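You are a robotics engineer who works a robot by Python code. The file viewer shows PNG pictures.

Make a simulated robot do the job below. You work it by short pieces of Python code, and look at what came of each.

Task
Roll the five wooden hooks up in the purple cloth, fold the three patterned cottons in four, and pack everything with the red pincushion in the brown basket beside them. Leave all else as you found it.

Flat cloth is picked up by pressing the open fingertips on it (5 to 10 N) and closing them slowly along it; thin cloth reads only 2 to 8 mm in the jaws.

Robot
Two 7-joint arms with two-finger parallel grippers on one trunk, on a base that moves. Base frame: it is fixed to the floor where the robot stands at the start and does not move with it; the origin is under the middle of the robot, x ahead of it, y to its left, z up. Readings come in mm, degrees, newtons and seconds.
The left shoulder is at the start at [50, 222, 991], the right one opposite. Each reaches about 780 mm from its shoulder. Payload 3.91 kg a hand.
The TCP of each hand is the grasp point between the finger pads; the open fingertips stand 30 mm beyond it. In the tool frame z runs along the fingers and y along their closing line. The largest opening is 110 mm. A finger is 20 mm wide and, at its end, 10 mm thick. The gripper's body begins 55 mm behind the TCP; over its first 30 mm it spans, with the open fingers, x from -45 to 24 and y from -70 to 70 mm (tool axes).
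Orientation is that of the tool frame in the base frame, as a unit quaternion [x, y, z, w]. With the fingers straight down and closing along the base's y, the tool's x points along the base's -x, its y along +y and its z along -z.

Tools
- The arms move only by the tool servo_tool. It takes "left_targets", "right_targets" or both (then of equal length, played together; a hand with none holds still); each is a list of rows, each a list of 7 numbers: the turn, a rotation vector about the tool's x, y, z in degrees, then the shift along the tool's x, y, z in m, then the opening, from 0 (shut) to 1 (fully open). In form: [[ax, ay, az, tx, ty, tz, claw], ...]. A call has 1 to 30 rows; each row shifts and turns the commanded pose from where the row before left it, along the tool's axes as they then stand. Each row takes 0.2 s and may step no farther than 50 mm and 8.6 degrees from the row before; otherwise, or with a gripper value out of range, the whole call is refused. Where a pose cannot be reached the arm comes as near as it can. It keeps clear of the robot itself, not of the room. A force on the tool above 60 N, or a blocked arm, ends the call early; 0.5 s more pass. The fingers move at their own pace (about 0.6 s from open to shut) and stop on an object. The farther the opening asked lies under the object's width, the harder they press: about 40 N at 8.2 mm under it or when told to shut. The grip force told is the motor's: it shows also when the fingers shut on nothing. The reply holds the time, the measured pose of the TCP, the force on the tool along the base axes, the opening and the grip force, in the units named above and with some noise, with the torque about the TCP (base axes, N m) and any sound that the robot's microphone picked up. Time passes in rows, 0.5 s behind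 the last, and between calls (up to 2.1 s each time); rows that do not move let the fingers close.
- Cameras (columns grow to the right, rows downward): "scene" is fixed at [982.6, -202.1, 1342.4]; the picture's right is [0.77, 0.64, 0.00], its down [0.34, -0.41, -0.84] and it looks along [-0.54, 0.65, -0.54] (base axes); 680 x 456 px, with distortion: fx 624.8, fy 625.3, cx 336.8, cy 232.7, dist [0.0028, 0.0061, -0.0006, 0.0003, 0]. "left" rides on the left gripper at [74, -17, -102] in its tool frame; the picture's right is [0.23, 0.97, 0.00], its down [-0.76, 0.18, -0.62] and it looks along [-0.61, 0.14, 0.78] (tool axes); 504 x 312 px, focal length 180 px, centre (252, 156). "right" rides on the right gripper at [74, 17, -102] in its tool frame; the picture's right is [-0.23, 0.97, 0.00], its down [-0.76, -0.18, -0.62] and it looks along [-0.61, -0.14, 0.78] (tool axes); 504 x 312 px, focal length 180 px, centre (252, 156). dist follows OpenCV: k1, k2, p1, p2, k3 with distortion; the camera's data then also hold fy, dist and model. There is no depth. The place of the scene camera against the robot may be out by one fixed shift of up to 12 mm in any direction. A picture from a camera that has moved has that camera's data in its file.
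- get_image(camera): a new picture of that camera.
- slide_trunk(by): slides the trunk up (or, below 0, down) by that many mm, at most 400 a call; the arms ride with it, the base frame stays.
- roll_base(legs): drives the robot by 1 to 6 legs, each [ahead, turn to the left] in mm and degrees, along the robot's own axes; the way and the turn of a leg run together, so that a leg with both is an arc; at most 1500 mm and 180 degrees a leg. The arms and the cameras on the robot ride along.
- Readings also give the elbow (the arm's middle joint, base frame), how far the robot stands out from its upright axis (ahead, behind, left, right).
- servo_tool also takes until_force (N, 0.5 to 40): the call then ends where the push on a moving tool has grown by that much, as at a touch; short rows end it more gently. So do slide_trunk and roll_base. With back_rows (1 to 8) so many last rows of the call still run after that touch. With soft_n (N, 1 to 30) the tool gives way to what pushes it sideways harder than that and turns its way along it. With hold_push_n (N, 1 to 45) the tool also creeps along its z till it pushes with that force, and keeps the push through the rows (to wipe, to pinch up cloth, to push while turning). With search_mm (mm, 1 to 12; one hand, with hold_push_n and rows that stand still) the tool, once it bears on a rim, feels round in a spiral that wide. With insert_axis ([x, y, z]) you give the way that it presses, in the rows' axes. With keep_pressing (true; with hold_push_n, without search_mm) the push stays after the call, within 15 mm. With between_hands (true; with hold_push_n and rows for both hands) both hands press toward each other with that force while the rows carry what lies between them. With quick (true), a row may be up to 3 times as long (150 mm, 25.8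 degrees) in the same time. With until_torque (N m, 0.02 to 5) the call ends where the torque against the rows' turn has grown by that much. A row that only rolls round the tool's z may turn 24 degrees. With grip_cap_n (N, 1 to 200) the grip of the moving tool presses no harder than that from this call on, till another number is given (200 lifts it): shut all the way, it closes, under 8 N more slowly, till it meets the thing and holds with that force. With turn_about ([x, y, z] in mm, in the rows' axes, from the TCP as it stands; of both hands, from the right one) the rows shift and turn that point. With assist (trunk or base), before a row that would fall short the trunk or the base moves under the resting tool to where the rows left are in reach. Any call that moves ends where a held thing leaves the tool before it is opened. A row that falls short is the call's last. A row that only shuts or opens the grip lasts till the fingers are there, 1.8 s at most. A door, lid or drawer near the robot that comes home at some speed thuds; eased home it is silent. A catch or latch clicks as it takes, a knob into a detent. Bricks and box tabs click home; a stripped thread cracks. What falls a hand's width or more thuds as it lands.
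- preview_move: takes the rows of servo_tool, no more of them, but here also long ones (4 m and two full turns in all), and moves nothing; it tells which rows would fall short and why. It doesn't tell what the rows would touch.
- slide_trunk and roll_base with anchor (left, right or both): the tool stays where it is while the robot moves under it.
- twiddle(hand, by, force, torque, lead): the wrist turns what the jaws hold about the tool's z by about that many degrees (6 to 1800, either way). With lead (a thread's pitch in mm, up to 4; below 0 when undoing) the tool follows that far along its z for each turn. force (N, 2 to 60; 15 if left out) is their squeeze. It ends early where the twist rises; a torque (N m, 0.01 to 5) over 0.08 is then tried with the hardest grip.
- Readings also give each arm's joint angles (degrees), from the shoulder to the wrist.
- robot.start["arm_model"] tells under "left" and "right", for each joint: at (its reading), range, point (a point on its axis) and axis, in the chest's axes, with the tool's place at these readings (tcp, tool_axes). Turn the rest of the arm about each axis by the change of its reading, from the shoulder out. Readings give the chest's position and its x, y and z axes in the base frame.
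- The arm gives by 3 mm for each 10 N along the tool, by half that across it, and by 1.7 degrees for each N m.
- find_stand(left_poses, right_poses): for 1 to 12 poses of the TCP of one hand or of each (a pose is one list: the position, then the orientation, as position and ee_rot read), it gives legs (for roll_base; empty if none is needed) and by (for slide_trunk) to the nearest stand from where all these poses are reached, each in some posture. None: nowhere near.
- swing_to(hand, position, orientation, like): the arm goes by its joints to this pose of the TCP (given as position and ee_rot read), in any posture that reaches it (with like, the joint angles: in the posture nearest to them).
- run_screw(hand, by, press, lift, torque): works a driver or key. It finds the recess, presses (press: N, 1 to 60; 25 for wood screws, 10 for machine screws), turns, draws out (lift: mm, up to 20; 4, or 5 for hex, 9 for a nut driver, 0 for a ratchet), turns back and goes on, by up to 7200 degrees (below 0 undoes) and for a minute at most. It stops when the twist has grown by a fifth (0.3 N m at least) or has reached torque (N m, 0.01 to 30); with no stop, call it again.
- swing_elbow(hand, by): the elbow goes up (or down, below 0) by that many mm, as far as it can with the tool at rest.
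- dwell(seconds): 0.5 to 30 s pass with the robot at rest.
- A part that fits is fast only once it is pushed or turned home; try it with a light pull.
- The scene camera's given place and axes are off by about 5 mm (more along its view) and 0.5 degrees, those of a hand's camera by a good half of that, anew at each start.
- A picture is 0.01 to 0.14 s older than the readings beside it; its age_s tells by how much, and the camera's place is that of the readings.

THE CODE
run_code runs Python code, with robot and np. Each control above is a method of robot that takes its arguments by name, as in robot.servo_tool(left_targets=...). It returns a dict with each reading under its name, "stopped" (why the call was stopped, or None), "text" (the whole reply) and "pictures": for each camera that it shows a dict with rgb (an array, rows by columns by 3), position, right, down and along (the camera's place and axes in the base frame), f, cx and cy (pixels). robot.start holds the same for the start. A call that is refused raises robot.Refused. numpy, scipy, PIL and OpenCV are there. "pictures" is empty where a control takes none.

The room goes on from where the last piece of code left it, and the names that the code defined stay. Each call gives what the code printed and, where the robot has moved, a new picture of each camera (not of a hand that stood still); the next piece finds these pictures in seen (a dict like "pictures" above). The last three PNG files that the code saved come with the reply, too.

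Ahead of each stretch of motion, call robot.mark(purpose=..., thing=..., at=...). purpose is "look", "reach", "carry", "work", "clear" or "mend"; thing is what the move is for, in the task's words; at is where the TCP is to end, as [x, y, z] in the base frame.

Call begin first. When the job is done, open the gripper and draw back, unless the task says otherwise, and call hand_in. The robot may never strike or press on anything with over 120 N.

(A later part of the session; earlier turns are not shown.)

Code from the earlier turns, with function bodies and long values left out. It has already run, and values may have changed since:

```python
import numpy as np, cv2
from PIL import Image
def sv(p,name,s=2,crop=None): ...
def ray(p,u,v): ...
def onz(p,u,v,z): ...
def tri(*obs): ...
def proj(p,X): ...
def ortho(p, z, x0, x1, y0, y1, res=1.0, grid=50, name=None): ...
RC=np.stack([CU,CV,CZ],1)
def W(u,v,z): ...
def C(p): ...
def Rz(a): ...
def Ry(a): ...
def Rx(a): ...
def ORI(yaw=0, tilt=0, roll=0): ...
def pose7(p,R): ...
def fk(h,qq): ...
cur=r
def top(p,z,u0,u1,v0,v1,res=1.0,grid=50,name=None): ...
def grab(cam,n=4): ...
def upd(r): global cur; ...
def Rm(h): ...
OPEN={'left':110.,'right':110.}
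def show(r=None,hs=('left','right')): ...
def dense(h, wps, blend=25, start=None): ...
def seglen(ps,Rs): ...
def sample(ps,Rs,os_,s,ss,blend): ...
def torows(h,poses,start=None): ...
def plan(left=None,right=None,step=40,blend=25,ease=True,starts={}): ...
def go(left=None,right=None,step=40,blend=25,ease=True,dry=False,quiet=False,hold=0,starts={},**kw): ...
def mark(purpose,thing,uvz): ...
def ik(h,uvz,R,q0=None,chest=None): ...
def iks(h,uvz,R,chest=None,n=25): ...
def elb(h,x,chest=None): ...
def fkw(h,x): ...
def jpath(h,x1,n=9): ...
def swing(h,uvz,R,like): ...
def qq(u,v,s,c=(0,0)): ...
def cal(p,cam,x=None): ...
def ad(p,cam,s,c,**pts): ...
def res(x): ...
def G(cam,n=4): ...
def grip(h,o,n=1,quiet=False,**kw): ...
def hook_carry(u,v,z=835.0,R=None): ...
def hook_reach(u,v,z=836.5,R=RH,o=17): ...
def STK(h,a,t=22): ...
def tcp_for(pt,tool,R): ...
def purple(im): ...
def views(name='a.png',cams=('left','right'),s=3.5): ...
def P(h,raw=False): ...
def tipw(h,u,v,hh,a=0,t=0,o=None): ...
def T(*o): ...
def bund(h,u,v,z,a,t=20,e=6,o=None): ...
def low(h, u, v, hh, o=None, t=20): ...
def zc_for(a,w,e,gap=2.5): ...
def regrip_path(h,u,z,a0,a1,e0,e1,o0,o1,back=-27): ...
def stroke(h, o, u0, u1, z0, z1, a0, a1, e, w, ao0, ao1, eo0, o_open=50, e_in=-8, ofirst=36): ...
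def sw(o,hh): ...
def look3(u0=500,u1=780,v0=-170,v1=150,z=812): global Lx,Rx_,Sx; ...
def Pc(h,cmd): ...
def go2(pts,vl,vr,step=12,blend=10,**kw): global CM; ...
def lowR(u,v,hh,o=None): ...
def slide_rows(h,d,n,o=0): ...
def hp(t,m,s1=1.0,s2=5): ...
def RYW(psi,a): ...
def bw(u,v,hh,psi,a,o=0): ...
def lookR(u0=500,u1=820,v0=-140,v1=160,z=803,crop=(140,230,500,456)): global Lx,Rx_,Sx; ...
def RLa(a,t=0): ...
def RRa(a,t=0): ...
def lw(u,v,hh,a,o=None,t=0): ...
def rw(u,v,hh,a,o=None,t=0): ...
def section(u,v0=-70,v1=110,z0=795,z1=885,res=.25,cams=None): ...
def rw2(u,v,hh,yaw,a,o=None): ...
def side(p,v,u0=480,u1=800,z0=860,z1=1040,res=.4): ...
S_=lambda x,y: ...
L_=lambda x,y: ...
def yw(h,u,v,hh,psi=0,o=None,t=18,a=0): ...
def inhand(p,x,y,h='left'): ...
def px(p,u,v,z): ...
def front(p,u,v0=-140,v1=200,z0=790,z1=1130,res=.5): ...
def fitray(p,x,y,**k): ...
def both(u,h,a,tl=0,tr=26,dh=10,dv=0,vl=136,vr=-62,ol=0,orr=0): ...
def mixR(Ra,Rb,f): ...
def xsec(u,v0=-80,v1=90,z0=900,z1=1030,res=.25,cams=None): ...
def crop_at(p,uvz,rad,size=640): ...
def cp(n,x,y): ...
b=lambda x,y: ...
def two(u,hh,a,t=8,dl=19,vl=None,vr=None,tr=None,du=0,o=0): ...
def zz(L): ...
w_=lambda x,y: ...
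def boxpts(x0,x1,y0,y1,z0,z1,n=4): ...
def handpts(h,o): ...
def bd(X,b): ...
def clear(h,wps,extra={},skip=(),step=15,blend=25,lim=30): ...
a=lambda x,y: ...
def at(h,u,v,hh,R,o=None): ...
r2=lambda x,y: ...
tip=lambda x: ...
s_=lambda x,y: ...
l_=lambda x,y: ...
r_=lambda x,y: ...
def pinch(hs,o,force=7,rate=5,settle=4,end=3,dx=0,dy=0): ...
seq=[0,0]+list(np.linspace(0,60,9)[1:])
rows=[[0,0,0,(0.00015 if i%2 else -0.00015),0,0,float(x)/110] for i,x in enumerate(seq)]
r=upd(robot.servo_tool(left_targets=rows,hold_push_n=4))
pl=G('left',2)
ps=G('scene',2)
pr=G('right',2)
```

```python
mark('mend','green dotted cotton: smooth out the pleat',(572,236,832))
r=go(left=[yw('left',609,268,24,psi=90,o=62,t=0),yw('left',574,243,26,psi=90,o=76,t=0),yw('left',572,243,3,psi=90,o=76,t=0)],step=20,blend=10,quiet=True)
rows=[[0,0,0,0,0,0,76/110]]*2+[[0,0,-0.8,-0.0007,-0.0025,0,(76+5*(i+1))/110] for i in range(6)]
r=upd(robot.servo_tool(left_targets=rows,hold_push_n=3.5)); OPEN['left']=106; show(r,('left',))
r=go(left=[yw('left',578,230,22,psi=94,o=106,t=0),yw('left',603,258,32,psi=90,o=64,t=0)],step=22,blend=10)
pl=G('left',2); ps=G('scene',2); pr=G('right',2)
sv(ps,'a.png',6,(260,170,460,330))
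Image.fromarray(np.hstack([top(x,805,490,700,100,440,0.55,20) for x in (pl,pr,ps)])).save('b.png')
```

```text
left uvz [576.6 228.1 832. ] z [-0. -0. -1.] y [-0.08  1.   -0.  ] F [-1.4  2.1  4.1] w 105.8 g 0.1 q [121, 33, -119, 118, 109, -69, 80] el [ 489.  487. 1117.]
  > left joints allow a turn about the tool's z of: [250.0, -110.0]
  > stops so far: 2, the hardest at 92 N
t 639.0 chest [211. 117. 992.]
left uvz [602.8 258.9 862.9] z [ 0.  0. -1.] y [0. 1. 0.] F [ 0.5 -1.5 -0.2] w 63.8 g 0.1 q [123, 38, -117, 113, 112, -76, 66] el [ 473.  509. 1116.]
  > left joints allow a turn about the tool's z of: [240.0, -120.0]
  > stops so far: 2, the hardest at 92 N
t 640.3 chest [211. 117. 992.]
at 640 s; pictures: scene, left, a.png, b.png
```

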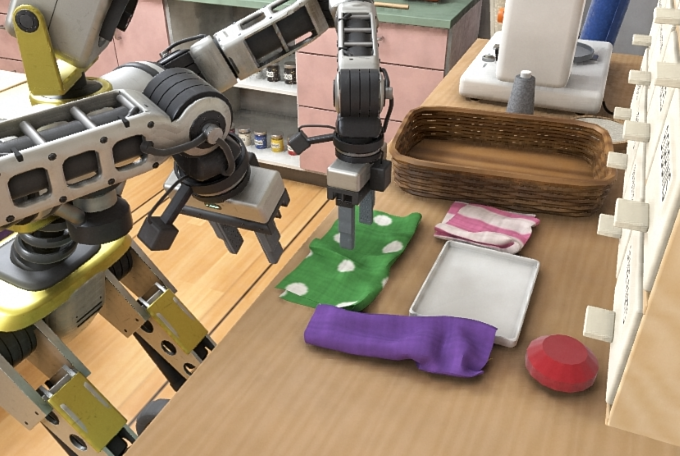

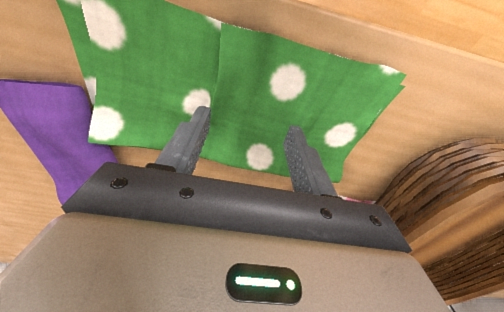

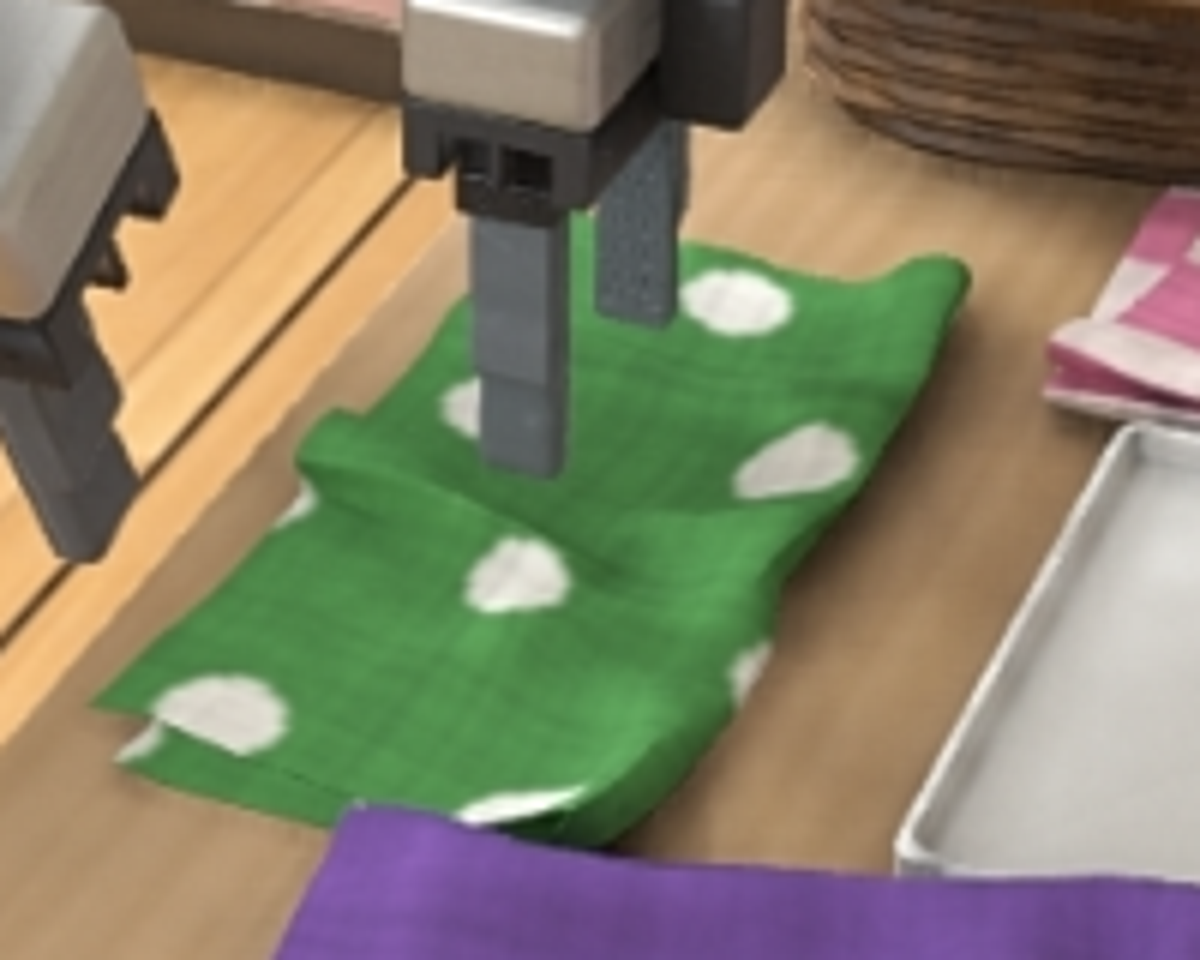

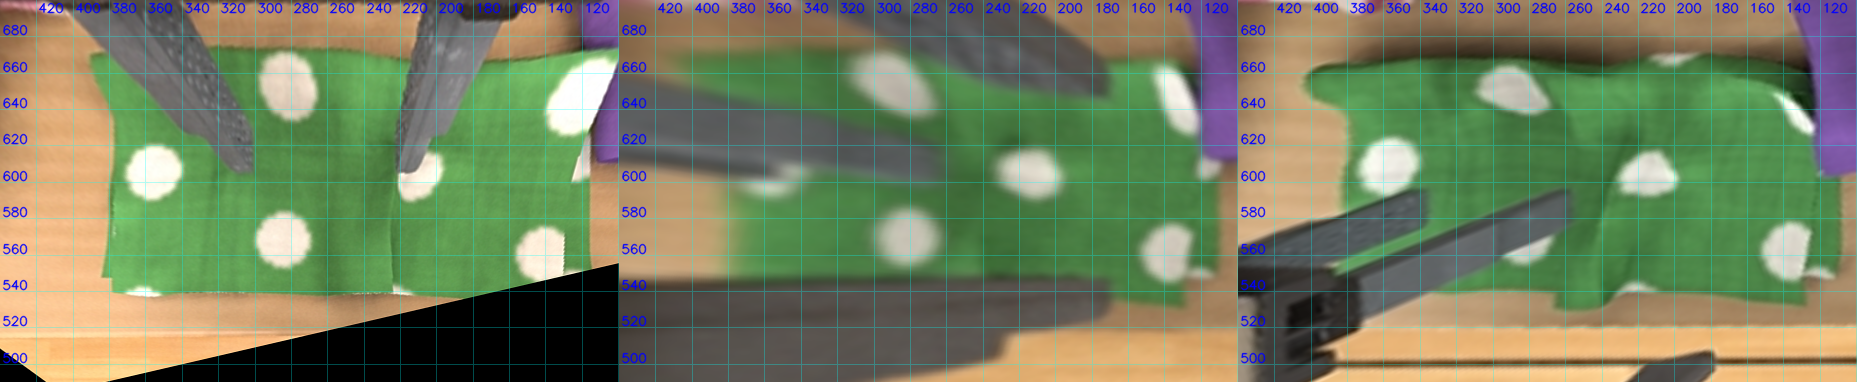

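```python
mark('work','green dotted cotton: pinch the second crease',(598,244,832))
r=go(left=[yw('left',597,251,4,psi=90,o=62,t=0)],step=20,quiet=True)
rows=[[0,0,0,0,0,0,62/110]]*3+[[0,0,0,-0.0006,-0.0018,0,(62+4.5*(i+1))/110] for i in range(4)]
r=upd(robot.servo_tool(left_targets=rows,hold_push_n=4)); OPEN['left']=80
ps0=G('scene',1)
r=pinch(('left',),80,force=10,rate=5,settle=3)
pl=G('left',2); ps=G('scene',2); pr=G('right',2)
sv(ps0,'c.png',5,(260,170,460,330)); sv(ps,'a.png',6,(260,170,460,330)); sv(pl,'b.png',3,(0,0,504,220))
```

```text
pressed [(array([599.4, 243.6, 831.8]), array([-0.9,  2.6, 10.1]))] 643.8
left uvz [600.3 242.  831.9] z [ 0.01 -0.   -1.  ] y [-0.  1. -0.] F [-0.8 -0.8  8.8] w 7.0 g 15.4 q [119, 35, -118, 114, 108, -71, 70] el [ 488.  496. 1107.]
  > left joints allow a turn about the tool's z of: [240.0, -110.0]
  > stops so far: 2, the hardest at 92 N
t 655.6 chest [210. 116. 992.]
at 656 s; pictures: scene, left, c.png, a.png, b.png
```

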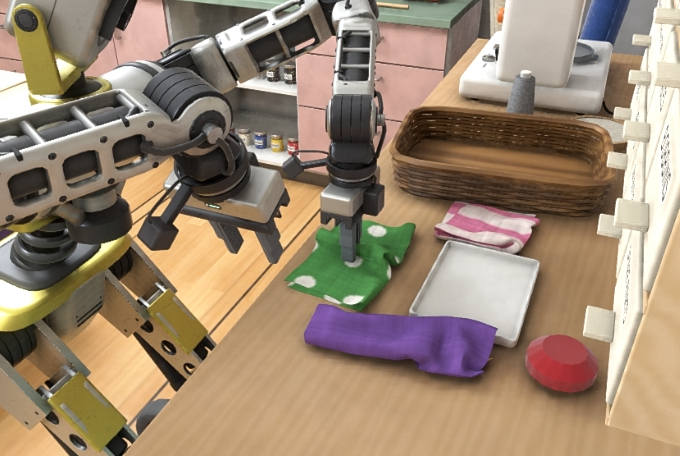

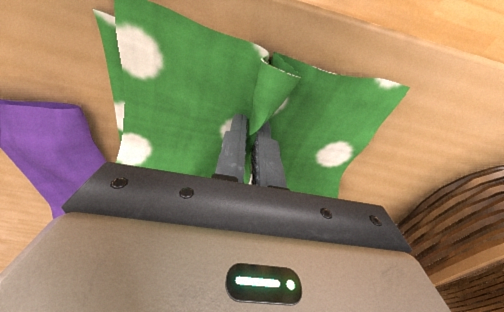

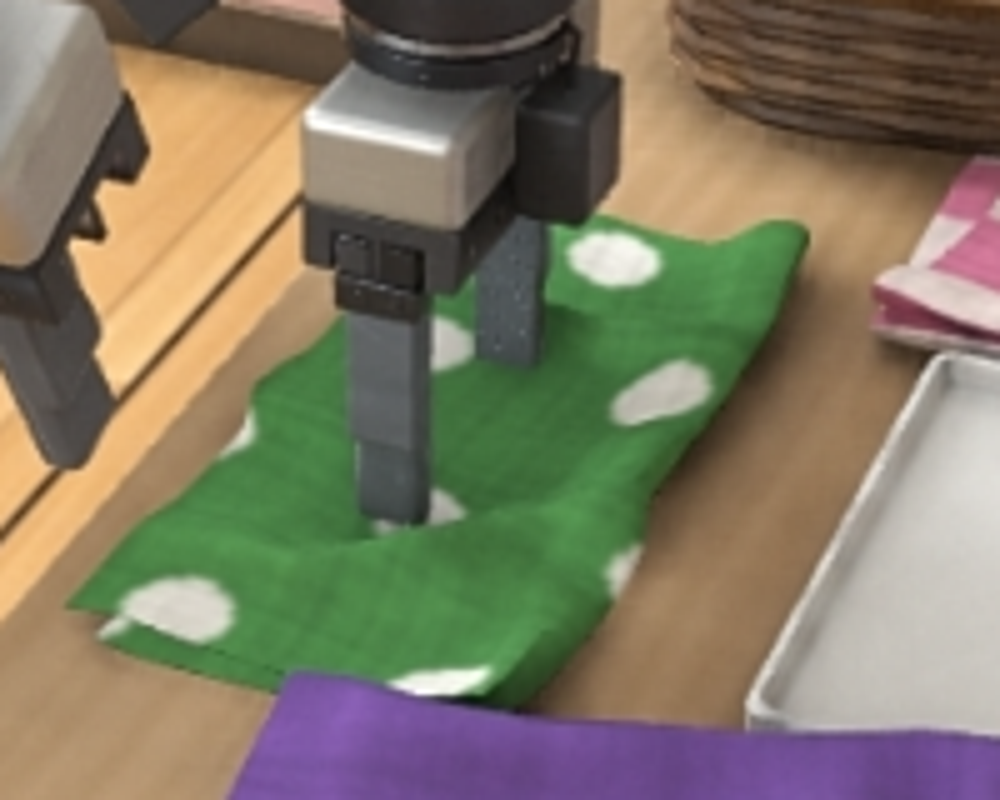

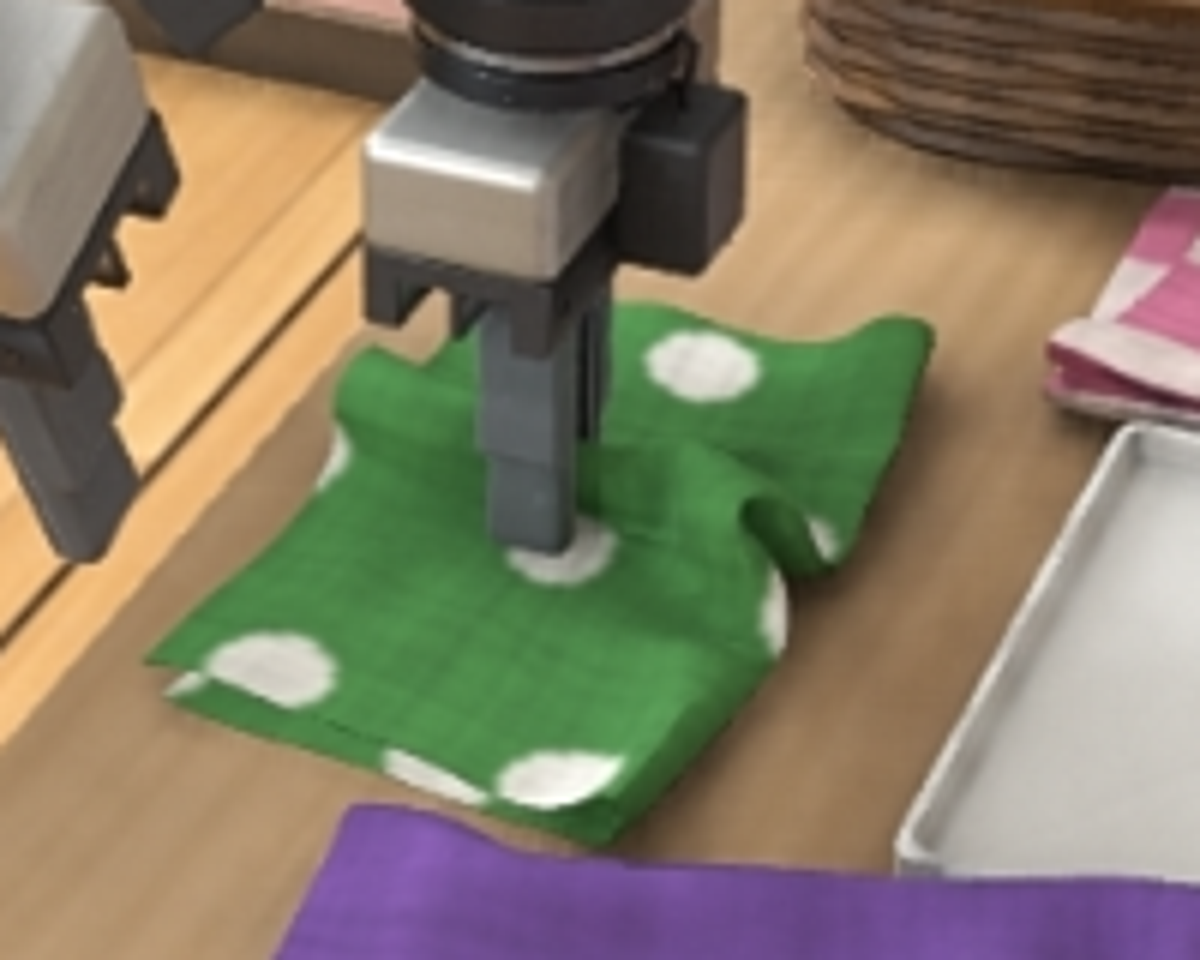

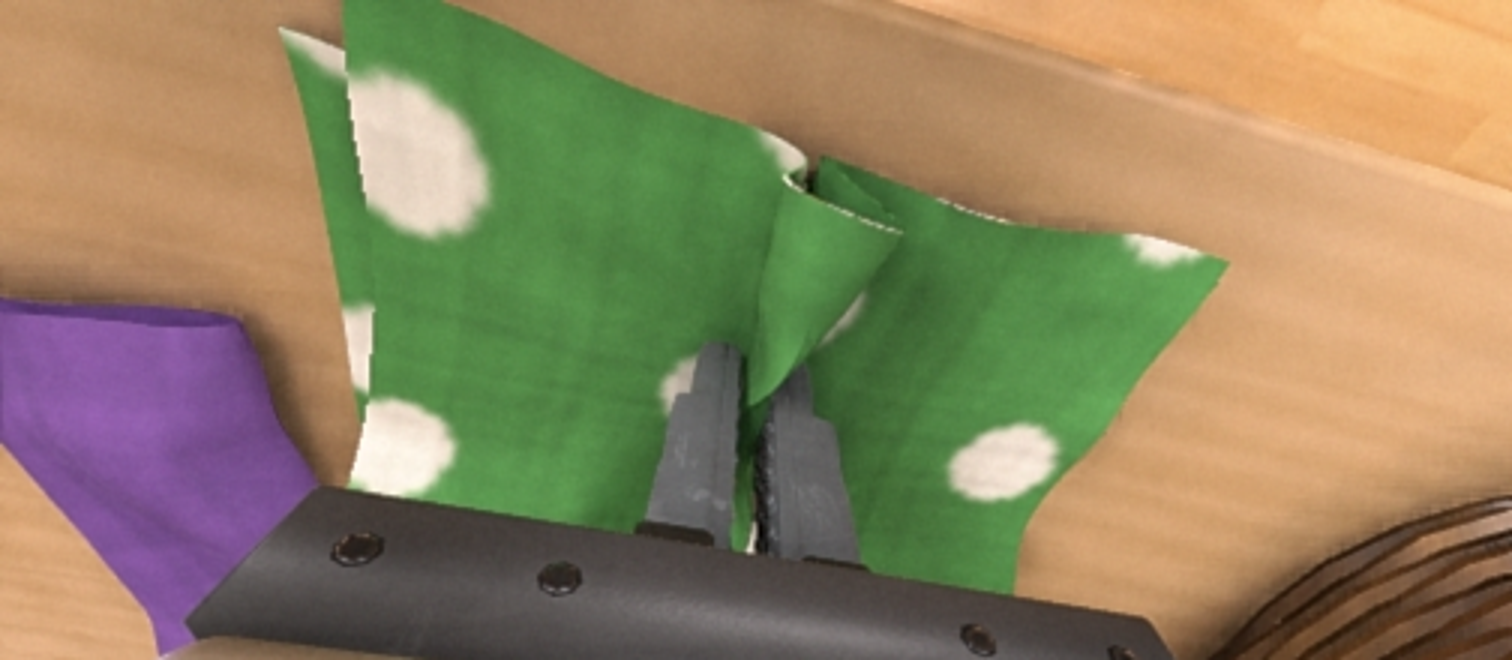

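```python
Lw=[yw('left',600,242,60,psi=90,o=0,t=0),yw('left',590,242,125,psi=75,o=0,t=2),yw('left',535,240,138,psi=22,o=0,t=4),yw('left',486,238,130,psi=0,o=0,t=5)]
L2_=[yw('left',480,238,66,o=0,t=4),yw('left',545,237,50,o=0,t=2),yw('left',650,236,40,o=0,t=0),yw('left',775,235,34,o=0,t=0),yw('left',802,235,18,o=0,t=0,a=2)]
go(left=Lw+L2_[:2],step=30,blend=30,dry=True)
mark('work','green dotted cotton: second fold',Lw[-1][0])
r=go(left=Lw[:1],step=25)
print(cur['left_grip_width'],cur['left_grasp_force'])
ps=G('scene',1); sv(ps,'c.png',5,(260,150,460,330))
```

```text
24 rows: every row is in reach
left uvz [599.4 242.5 890.1] z [ 0.    0.01 -1.  ] y [-0.    1.    0.01] F [-0.1 -0.8 -0.4] w 6.7 g 13.4 q [124, 36, -113, 112, 115, -79, 68] el [ 475.  498. 1126.]
  > left joints allow a turn about the tool's z of: [240.0, -120.0]
  > stops so far: 2, the hardest at 92 N
t 656.9 chest [211. 117. 992.]
6.7 13.4
at 657 s; pictures: scene, left, c.png
```

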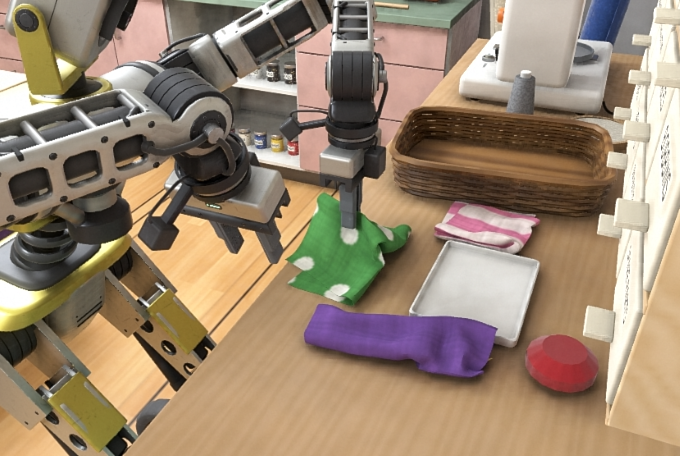

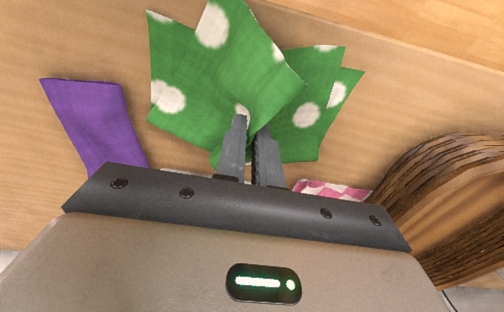

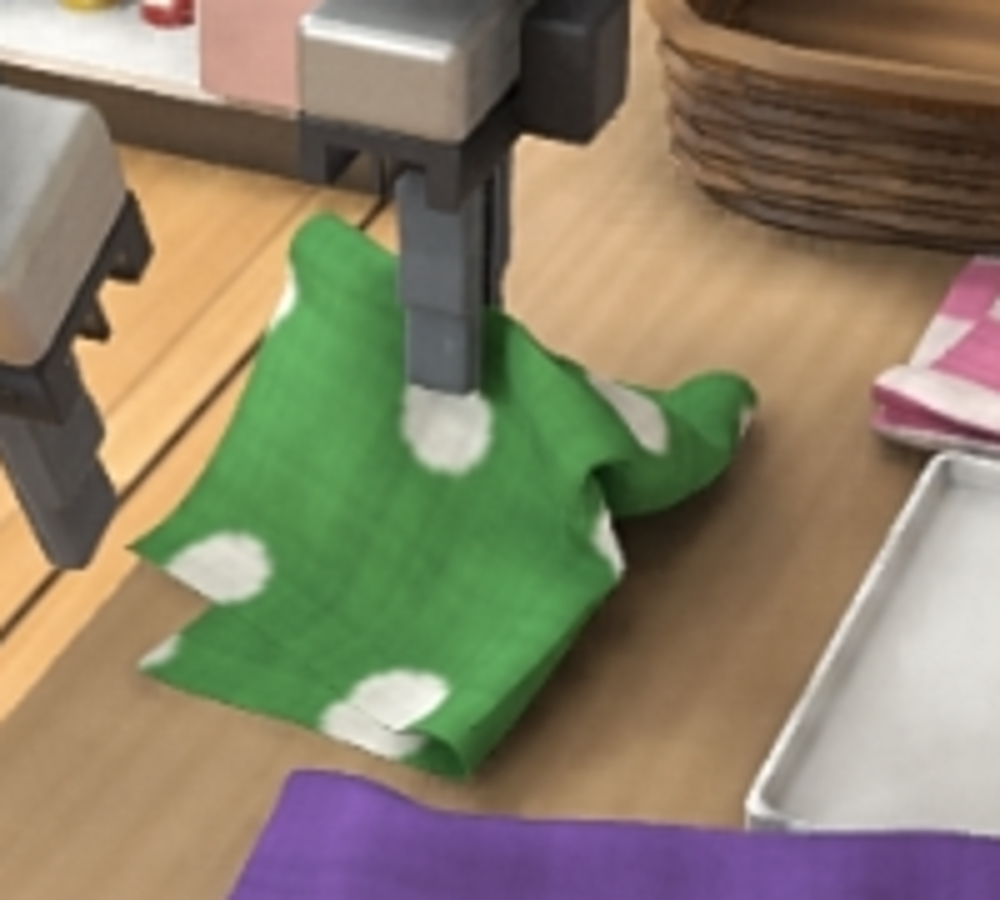

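```python
pl=G('left',3); ps=G('scene',3); pr=G('right',3)
sv(ps,'a.png',8,(270,170,430,320)); sv(pl,'b.png',5,(120,0,400,200)); sv(pr,'c.png',8,(180,70,320,190))
print(cur['text'])
Image.fromarray(np.hstack([top(x,803,490,700,100,440,0.55,20) for x in (pl,ps)])).save('c.png')
```

```text
clock: 656.9
left_position: [504.4, 404.5, 890.1]
left_ee_rot: [-0.146, 0.989, 0.003, 0.0]
left_contact_force: [0.1, -0.8, -0.4]
left_ft_torque: [-0.02, -0.1, 0.03]
left_grip_width: 6.7
left_grasp_force: 13.4
left_joint angles: [123.9, 36.0, -113.1, 111.6, 114.7, -79.4, 68.0]
left_elbow: [312.0, 614.0, 1126.0]
right_position: [540.3, 181.0, 963.1]
right_ee_rot: [0.785, -0.583, -0.167, -0.126]
right_contact_force: [-1.5, -2.1, -0.5]
right_ft_torque: [0.45, -0.18, -0.13]
right_grip_width: 40.6
right_grasp_force: 0.1
right_joint angles: [127.1, 47.8, -104.4, 116.1, 128.2, -69.9, -26.3]
right_elbow: [505.0, -176.0, 1118.0]
left joints allow a turn about the tool's z of: [240.0, -120.0]
trunk travel left (down, up): [-234.0, 248.0]
robot x, y, heading: [171.8, 171.0, 16.5]
stands out: [430.0, 290.0, 450.0, 500.0]
chest position: [168.6, 172.3, 992.4]
chest axes: [[0.9587, 0.2843, -0.0001], [-0.2843, 0.9587, 0.0001], [0.0001, -0.0001, 1.0]]
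stops so far: 2, the hardest at 92 N
at 657 s; pictures: a.png, b.png, c.png
```

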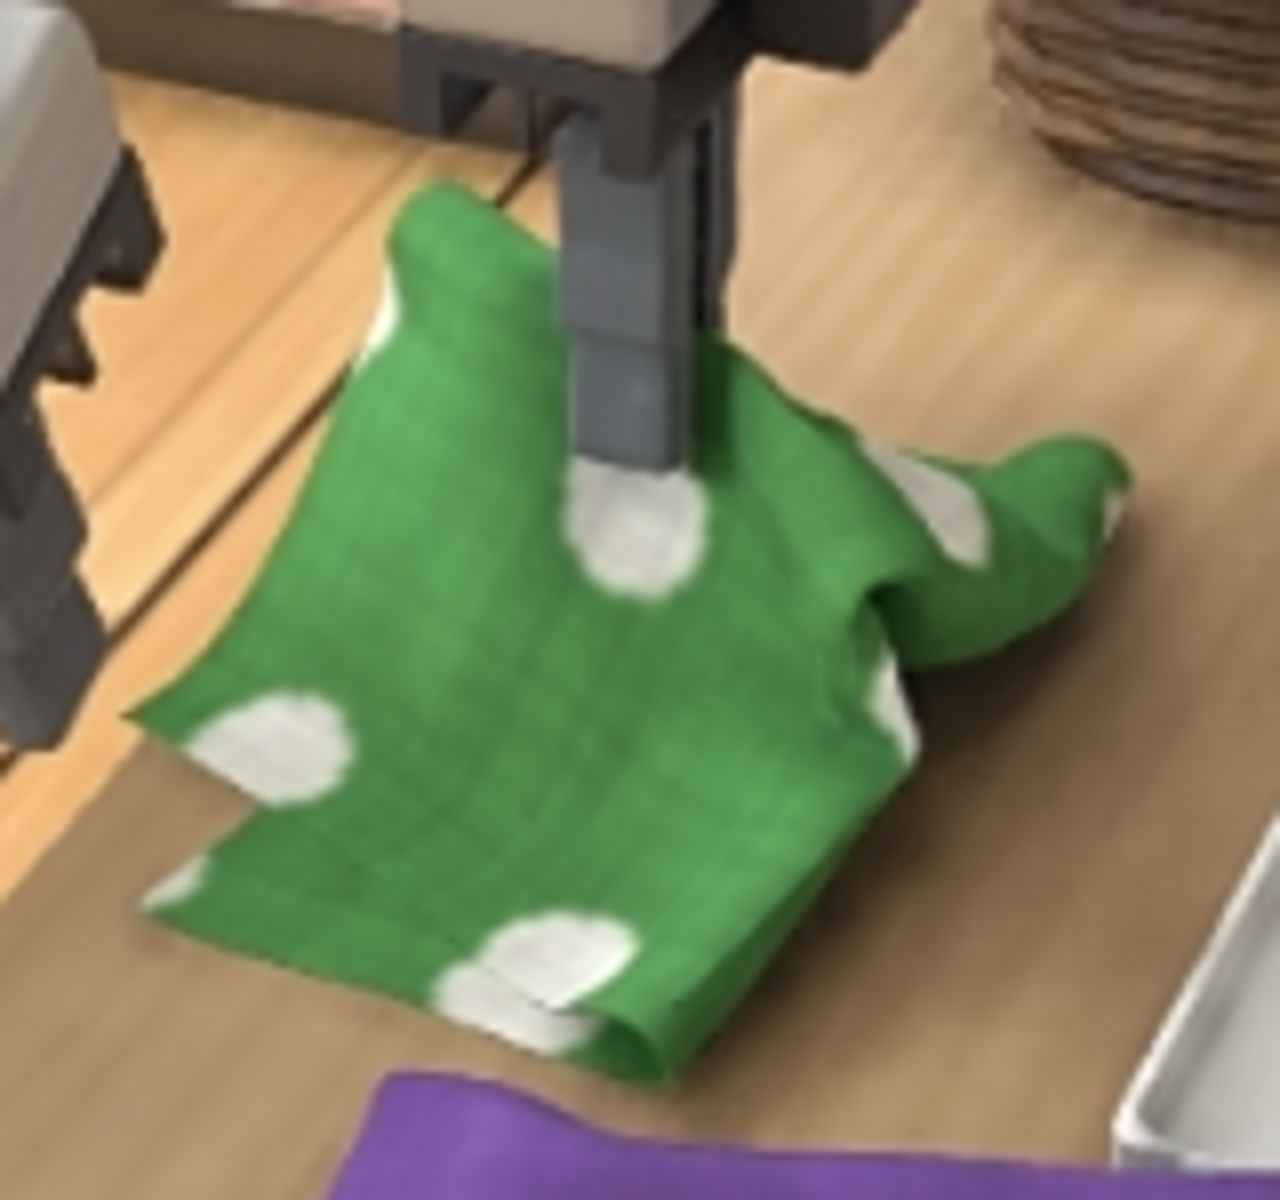

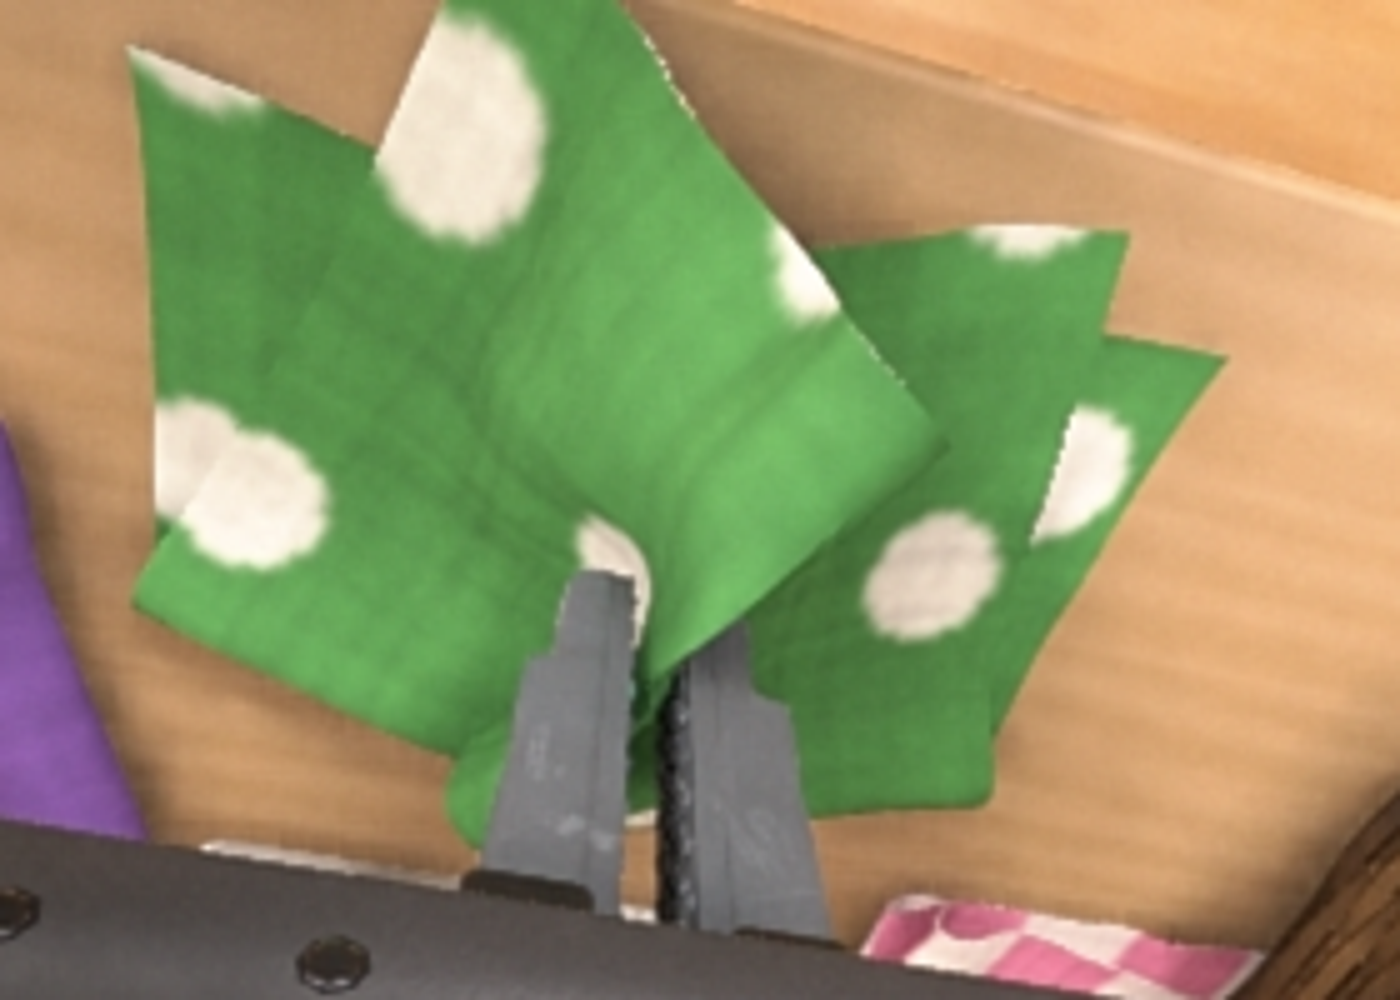

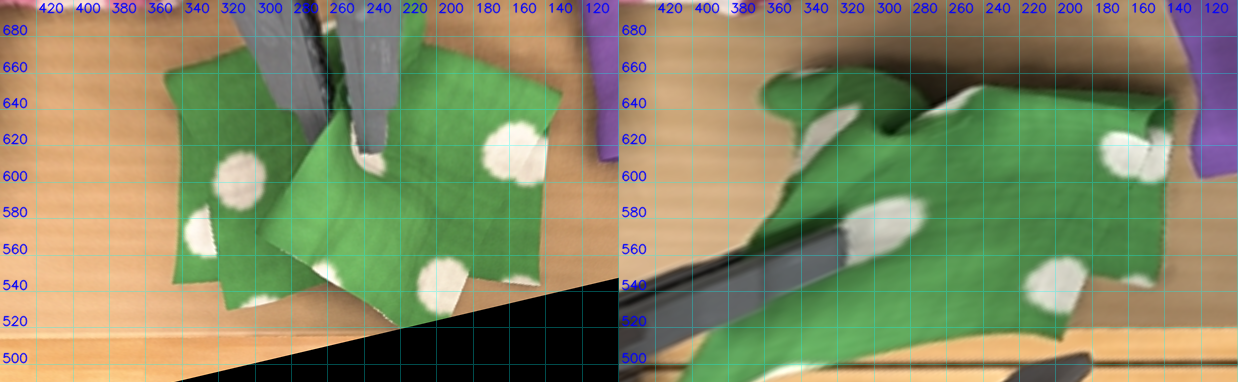

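```python
mark('mend','green dotted cotton: spread flat again',(596,244,832))
r=go(left=[yw('left',602,242,26,psi=90,o=0,t=0)],step=14,quiet=True)
r=go(left=[yw('left',601,242,25,psi=90,o=50,t=0)],step=14,quiet=True)
pl=G('left',2); ps=G('scene',2)
sv(ps,'a.png',7,(270,170,440,320)); sv(pl,'b.png',4,(70,0,440,200))
Image.fromarray(np.hstack([top(x,803,490,700,100,440,0.55,20) for x in (pl,ps)])).save('c.png')
```

```text
at 660 s; pictures: scene, left, a.png, b.png, c.png
```

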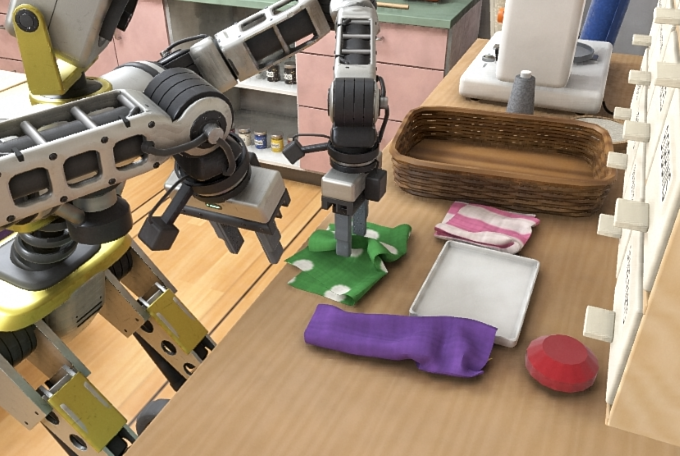

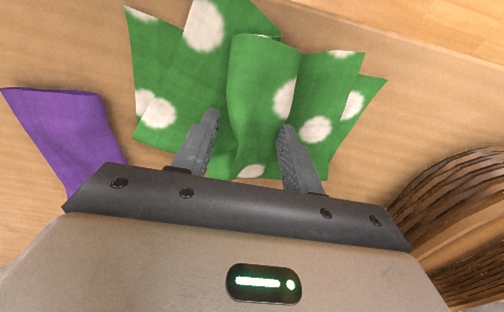

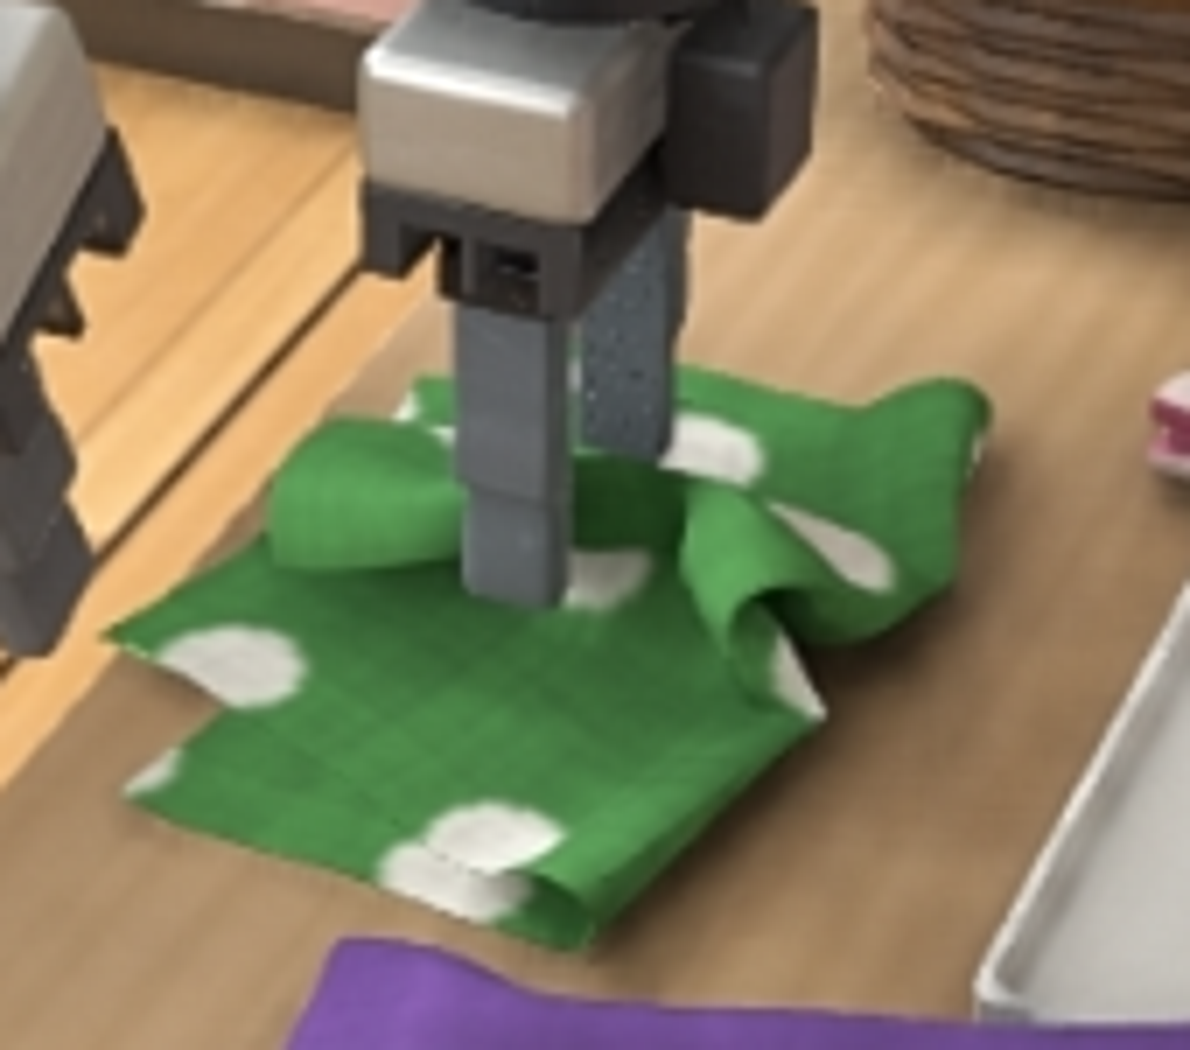

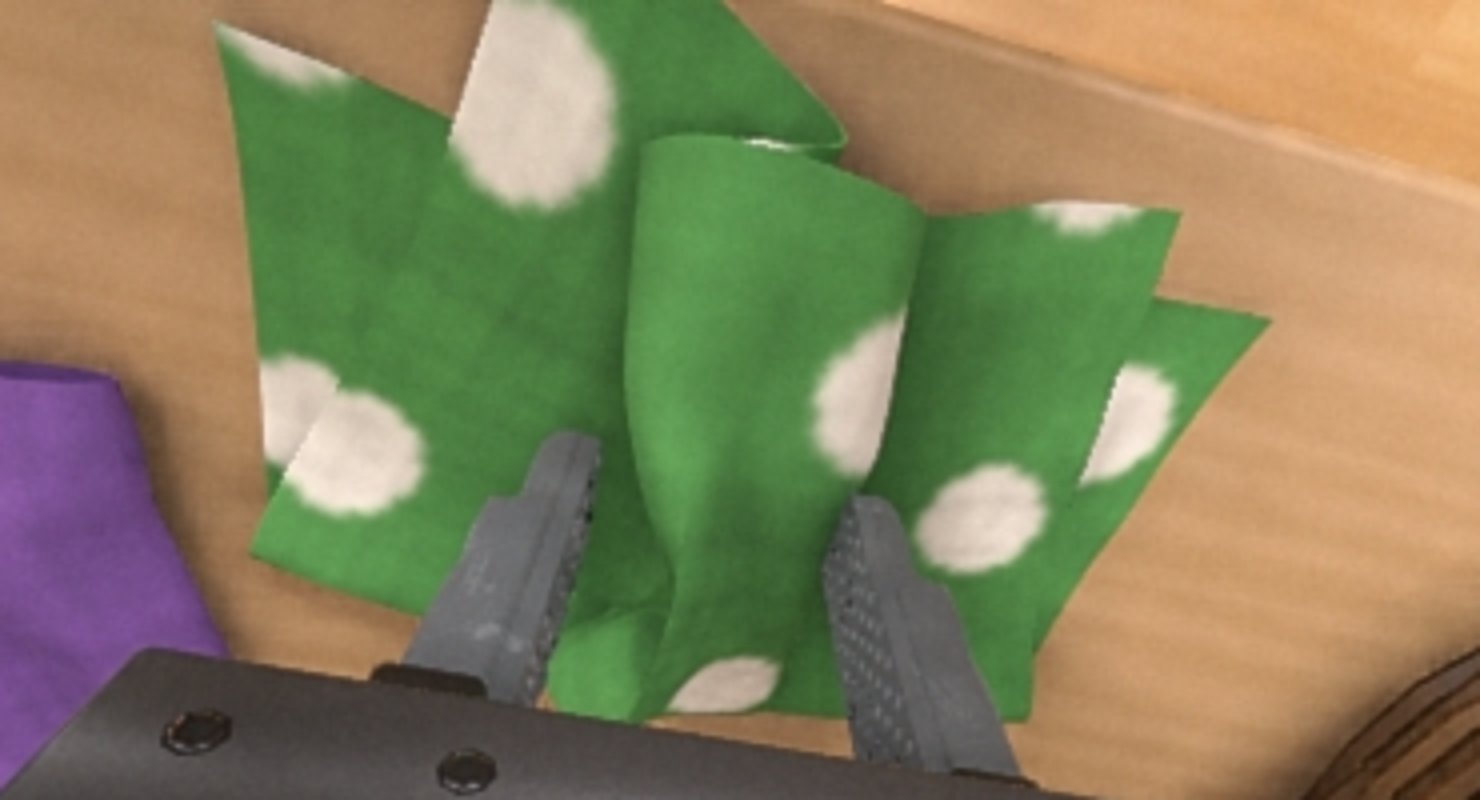

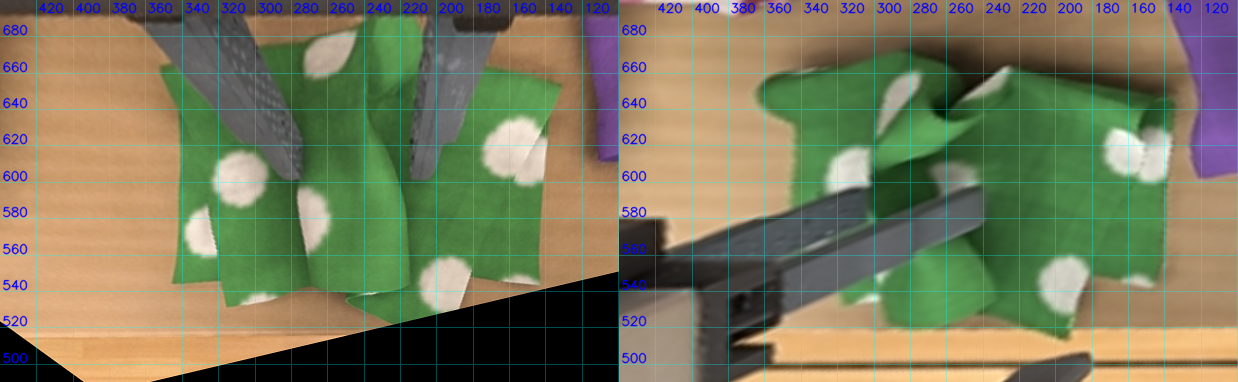

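```python
Lw=[yw('left',598,244,50,psi=90,o=50,t=0),yw('left',582,296,42,psi=90,o=4,t=0),yw('left',578,298,5,psi=90,o=4,t=0)]
Rw=[yw('right',570,120,95,o=15,t=27),yw('right',572,196,40,o=0,t=30),yw('right',572,200,9,o=0,t=30)]
r=go(left=Lw,right=Rw,step=30,blend=15,dry=True)
```

```text
9 rows: every row is in reach
at 660 s; pictures: scene
```

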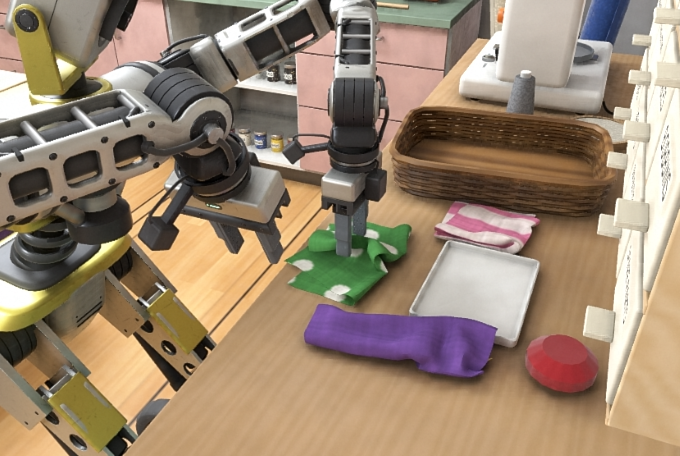

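```python
def srows(h,D,n,o,pre=3):
    d=(RC.T@Rm(h)).T@np.array(D,float)/n/1000
    return [[0,0,0,0,0,0,o/110]]*pre+[[0,0,0,*map(float,d),o/110]]*n
mark('mend','green dotted cotton: smooth flat with both hands',(580,370,832))
r=go(left=Lw,right=Rw,step=30,blend=15,quiet=True)
r=upd(robot.servo_tool(left_targets=srows('left',(5,62,0),8,4,4),right_targets=srows('right',(12,-48,0),8,0,4),hold_push_n=3.5)); show(r)
pl=G('left',2); ps=G('scene',2); pr=G('right',2)
sv(ps,'a.png',6,(250,160,460,330)); 
Image.fromarray(np.hstack([top(x,804,490,700,100,440,0.55,20) for x in (pl,pr,ps)])).save('c.png')
```

```text
left uvz [582.4 359.2 832. ] z [ 0.01 -0.   -1.  ] y [-0.  1. -0.] F [-0.  -3.9  4.9] w 3.9 g 0.1 q [122, 59, -122, 121, 102, -79, 56] el [ 408.  585. 1072.]
right uvz [583.7 145.5 832.1] z [ 0.01  0.52 -0.86] y [-1.    0.   -0.01] F [-2.2  5.2 12.5] w 0.0 g 30.1 q [111, 26, -113, 113, 110, -40, -13] el [ 520. -219. 1085.]
  > left joints allow a turn about the tool's z of: [230.0, -120.0]
  > right joints allow a turn about the tool's z of: [220.0, -160.0]
  > stops so far: 2, the hardest at 92 N
t 664.7 chest [210. 117. 993.]
at 665 s; pictures: scene, right, left, a.png, c.png
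```

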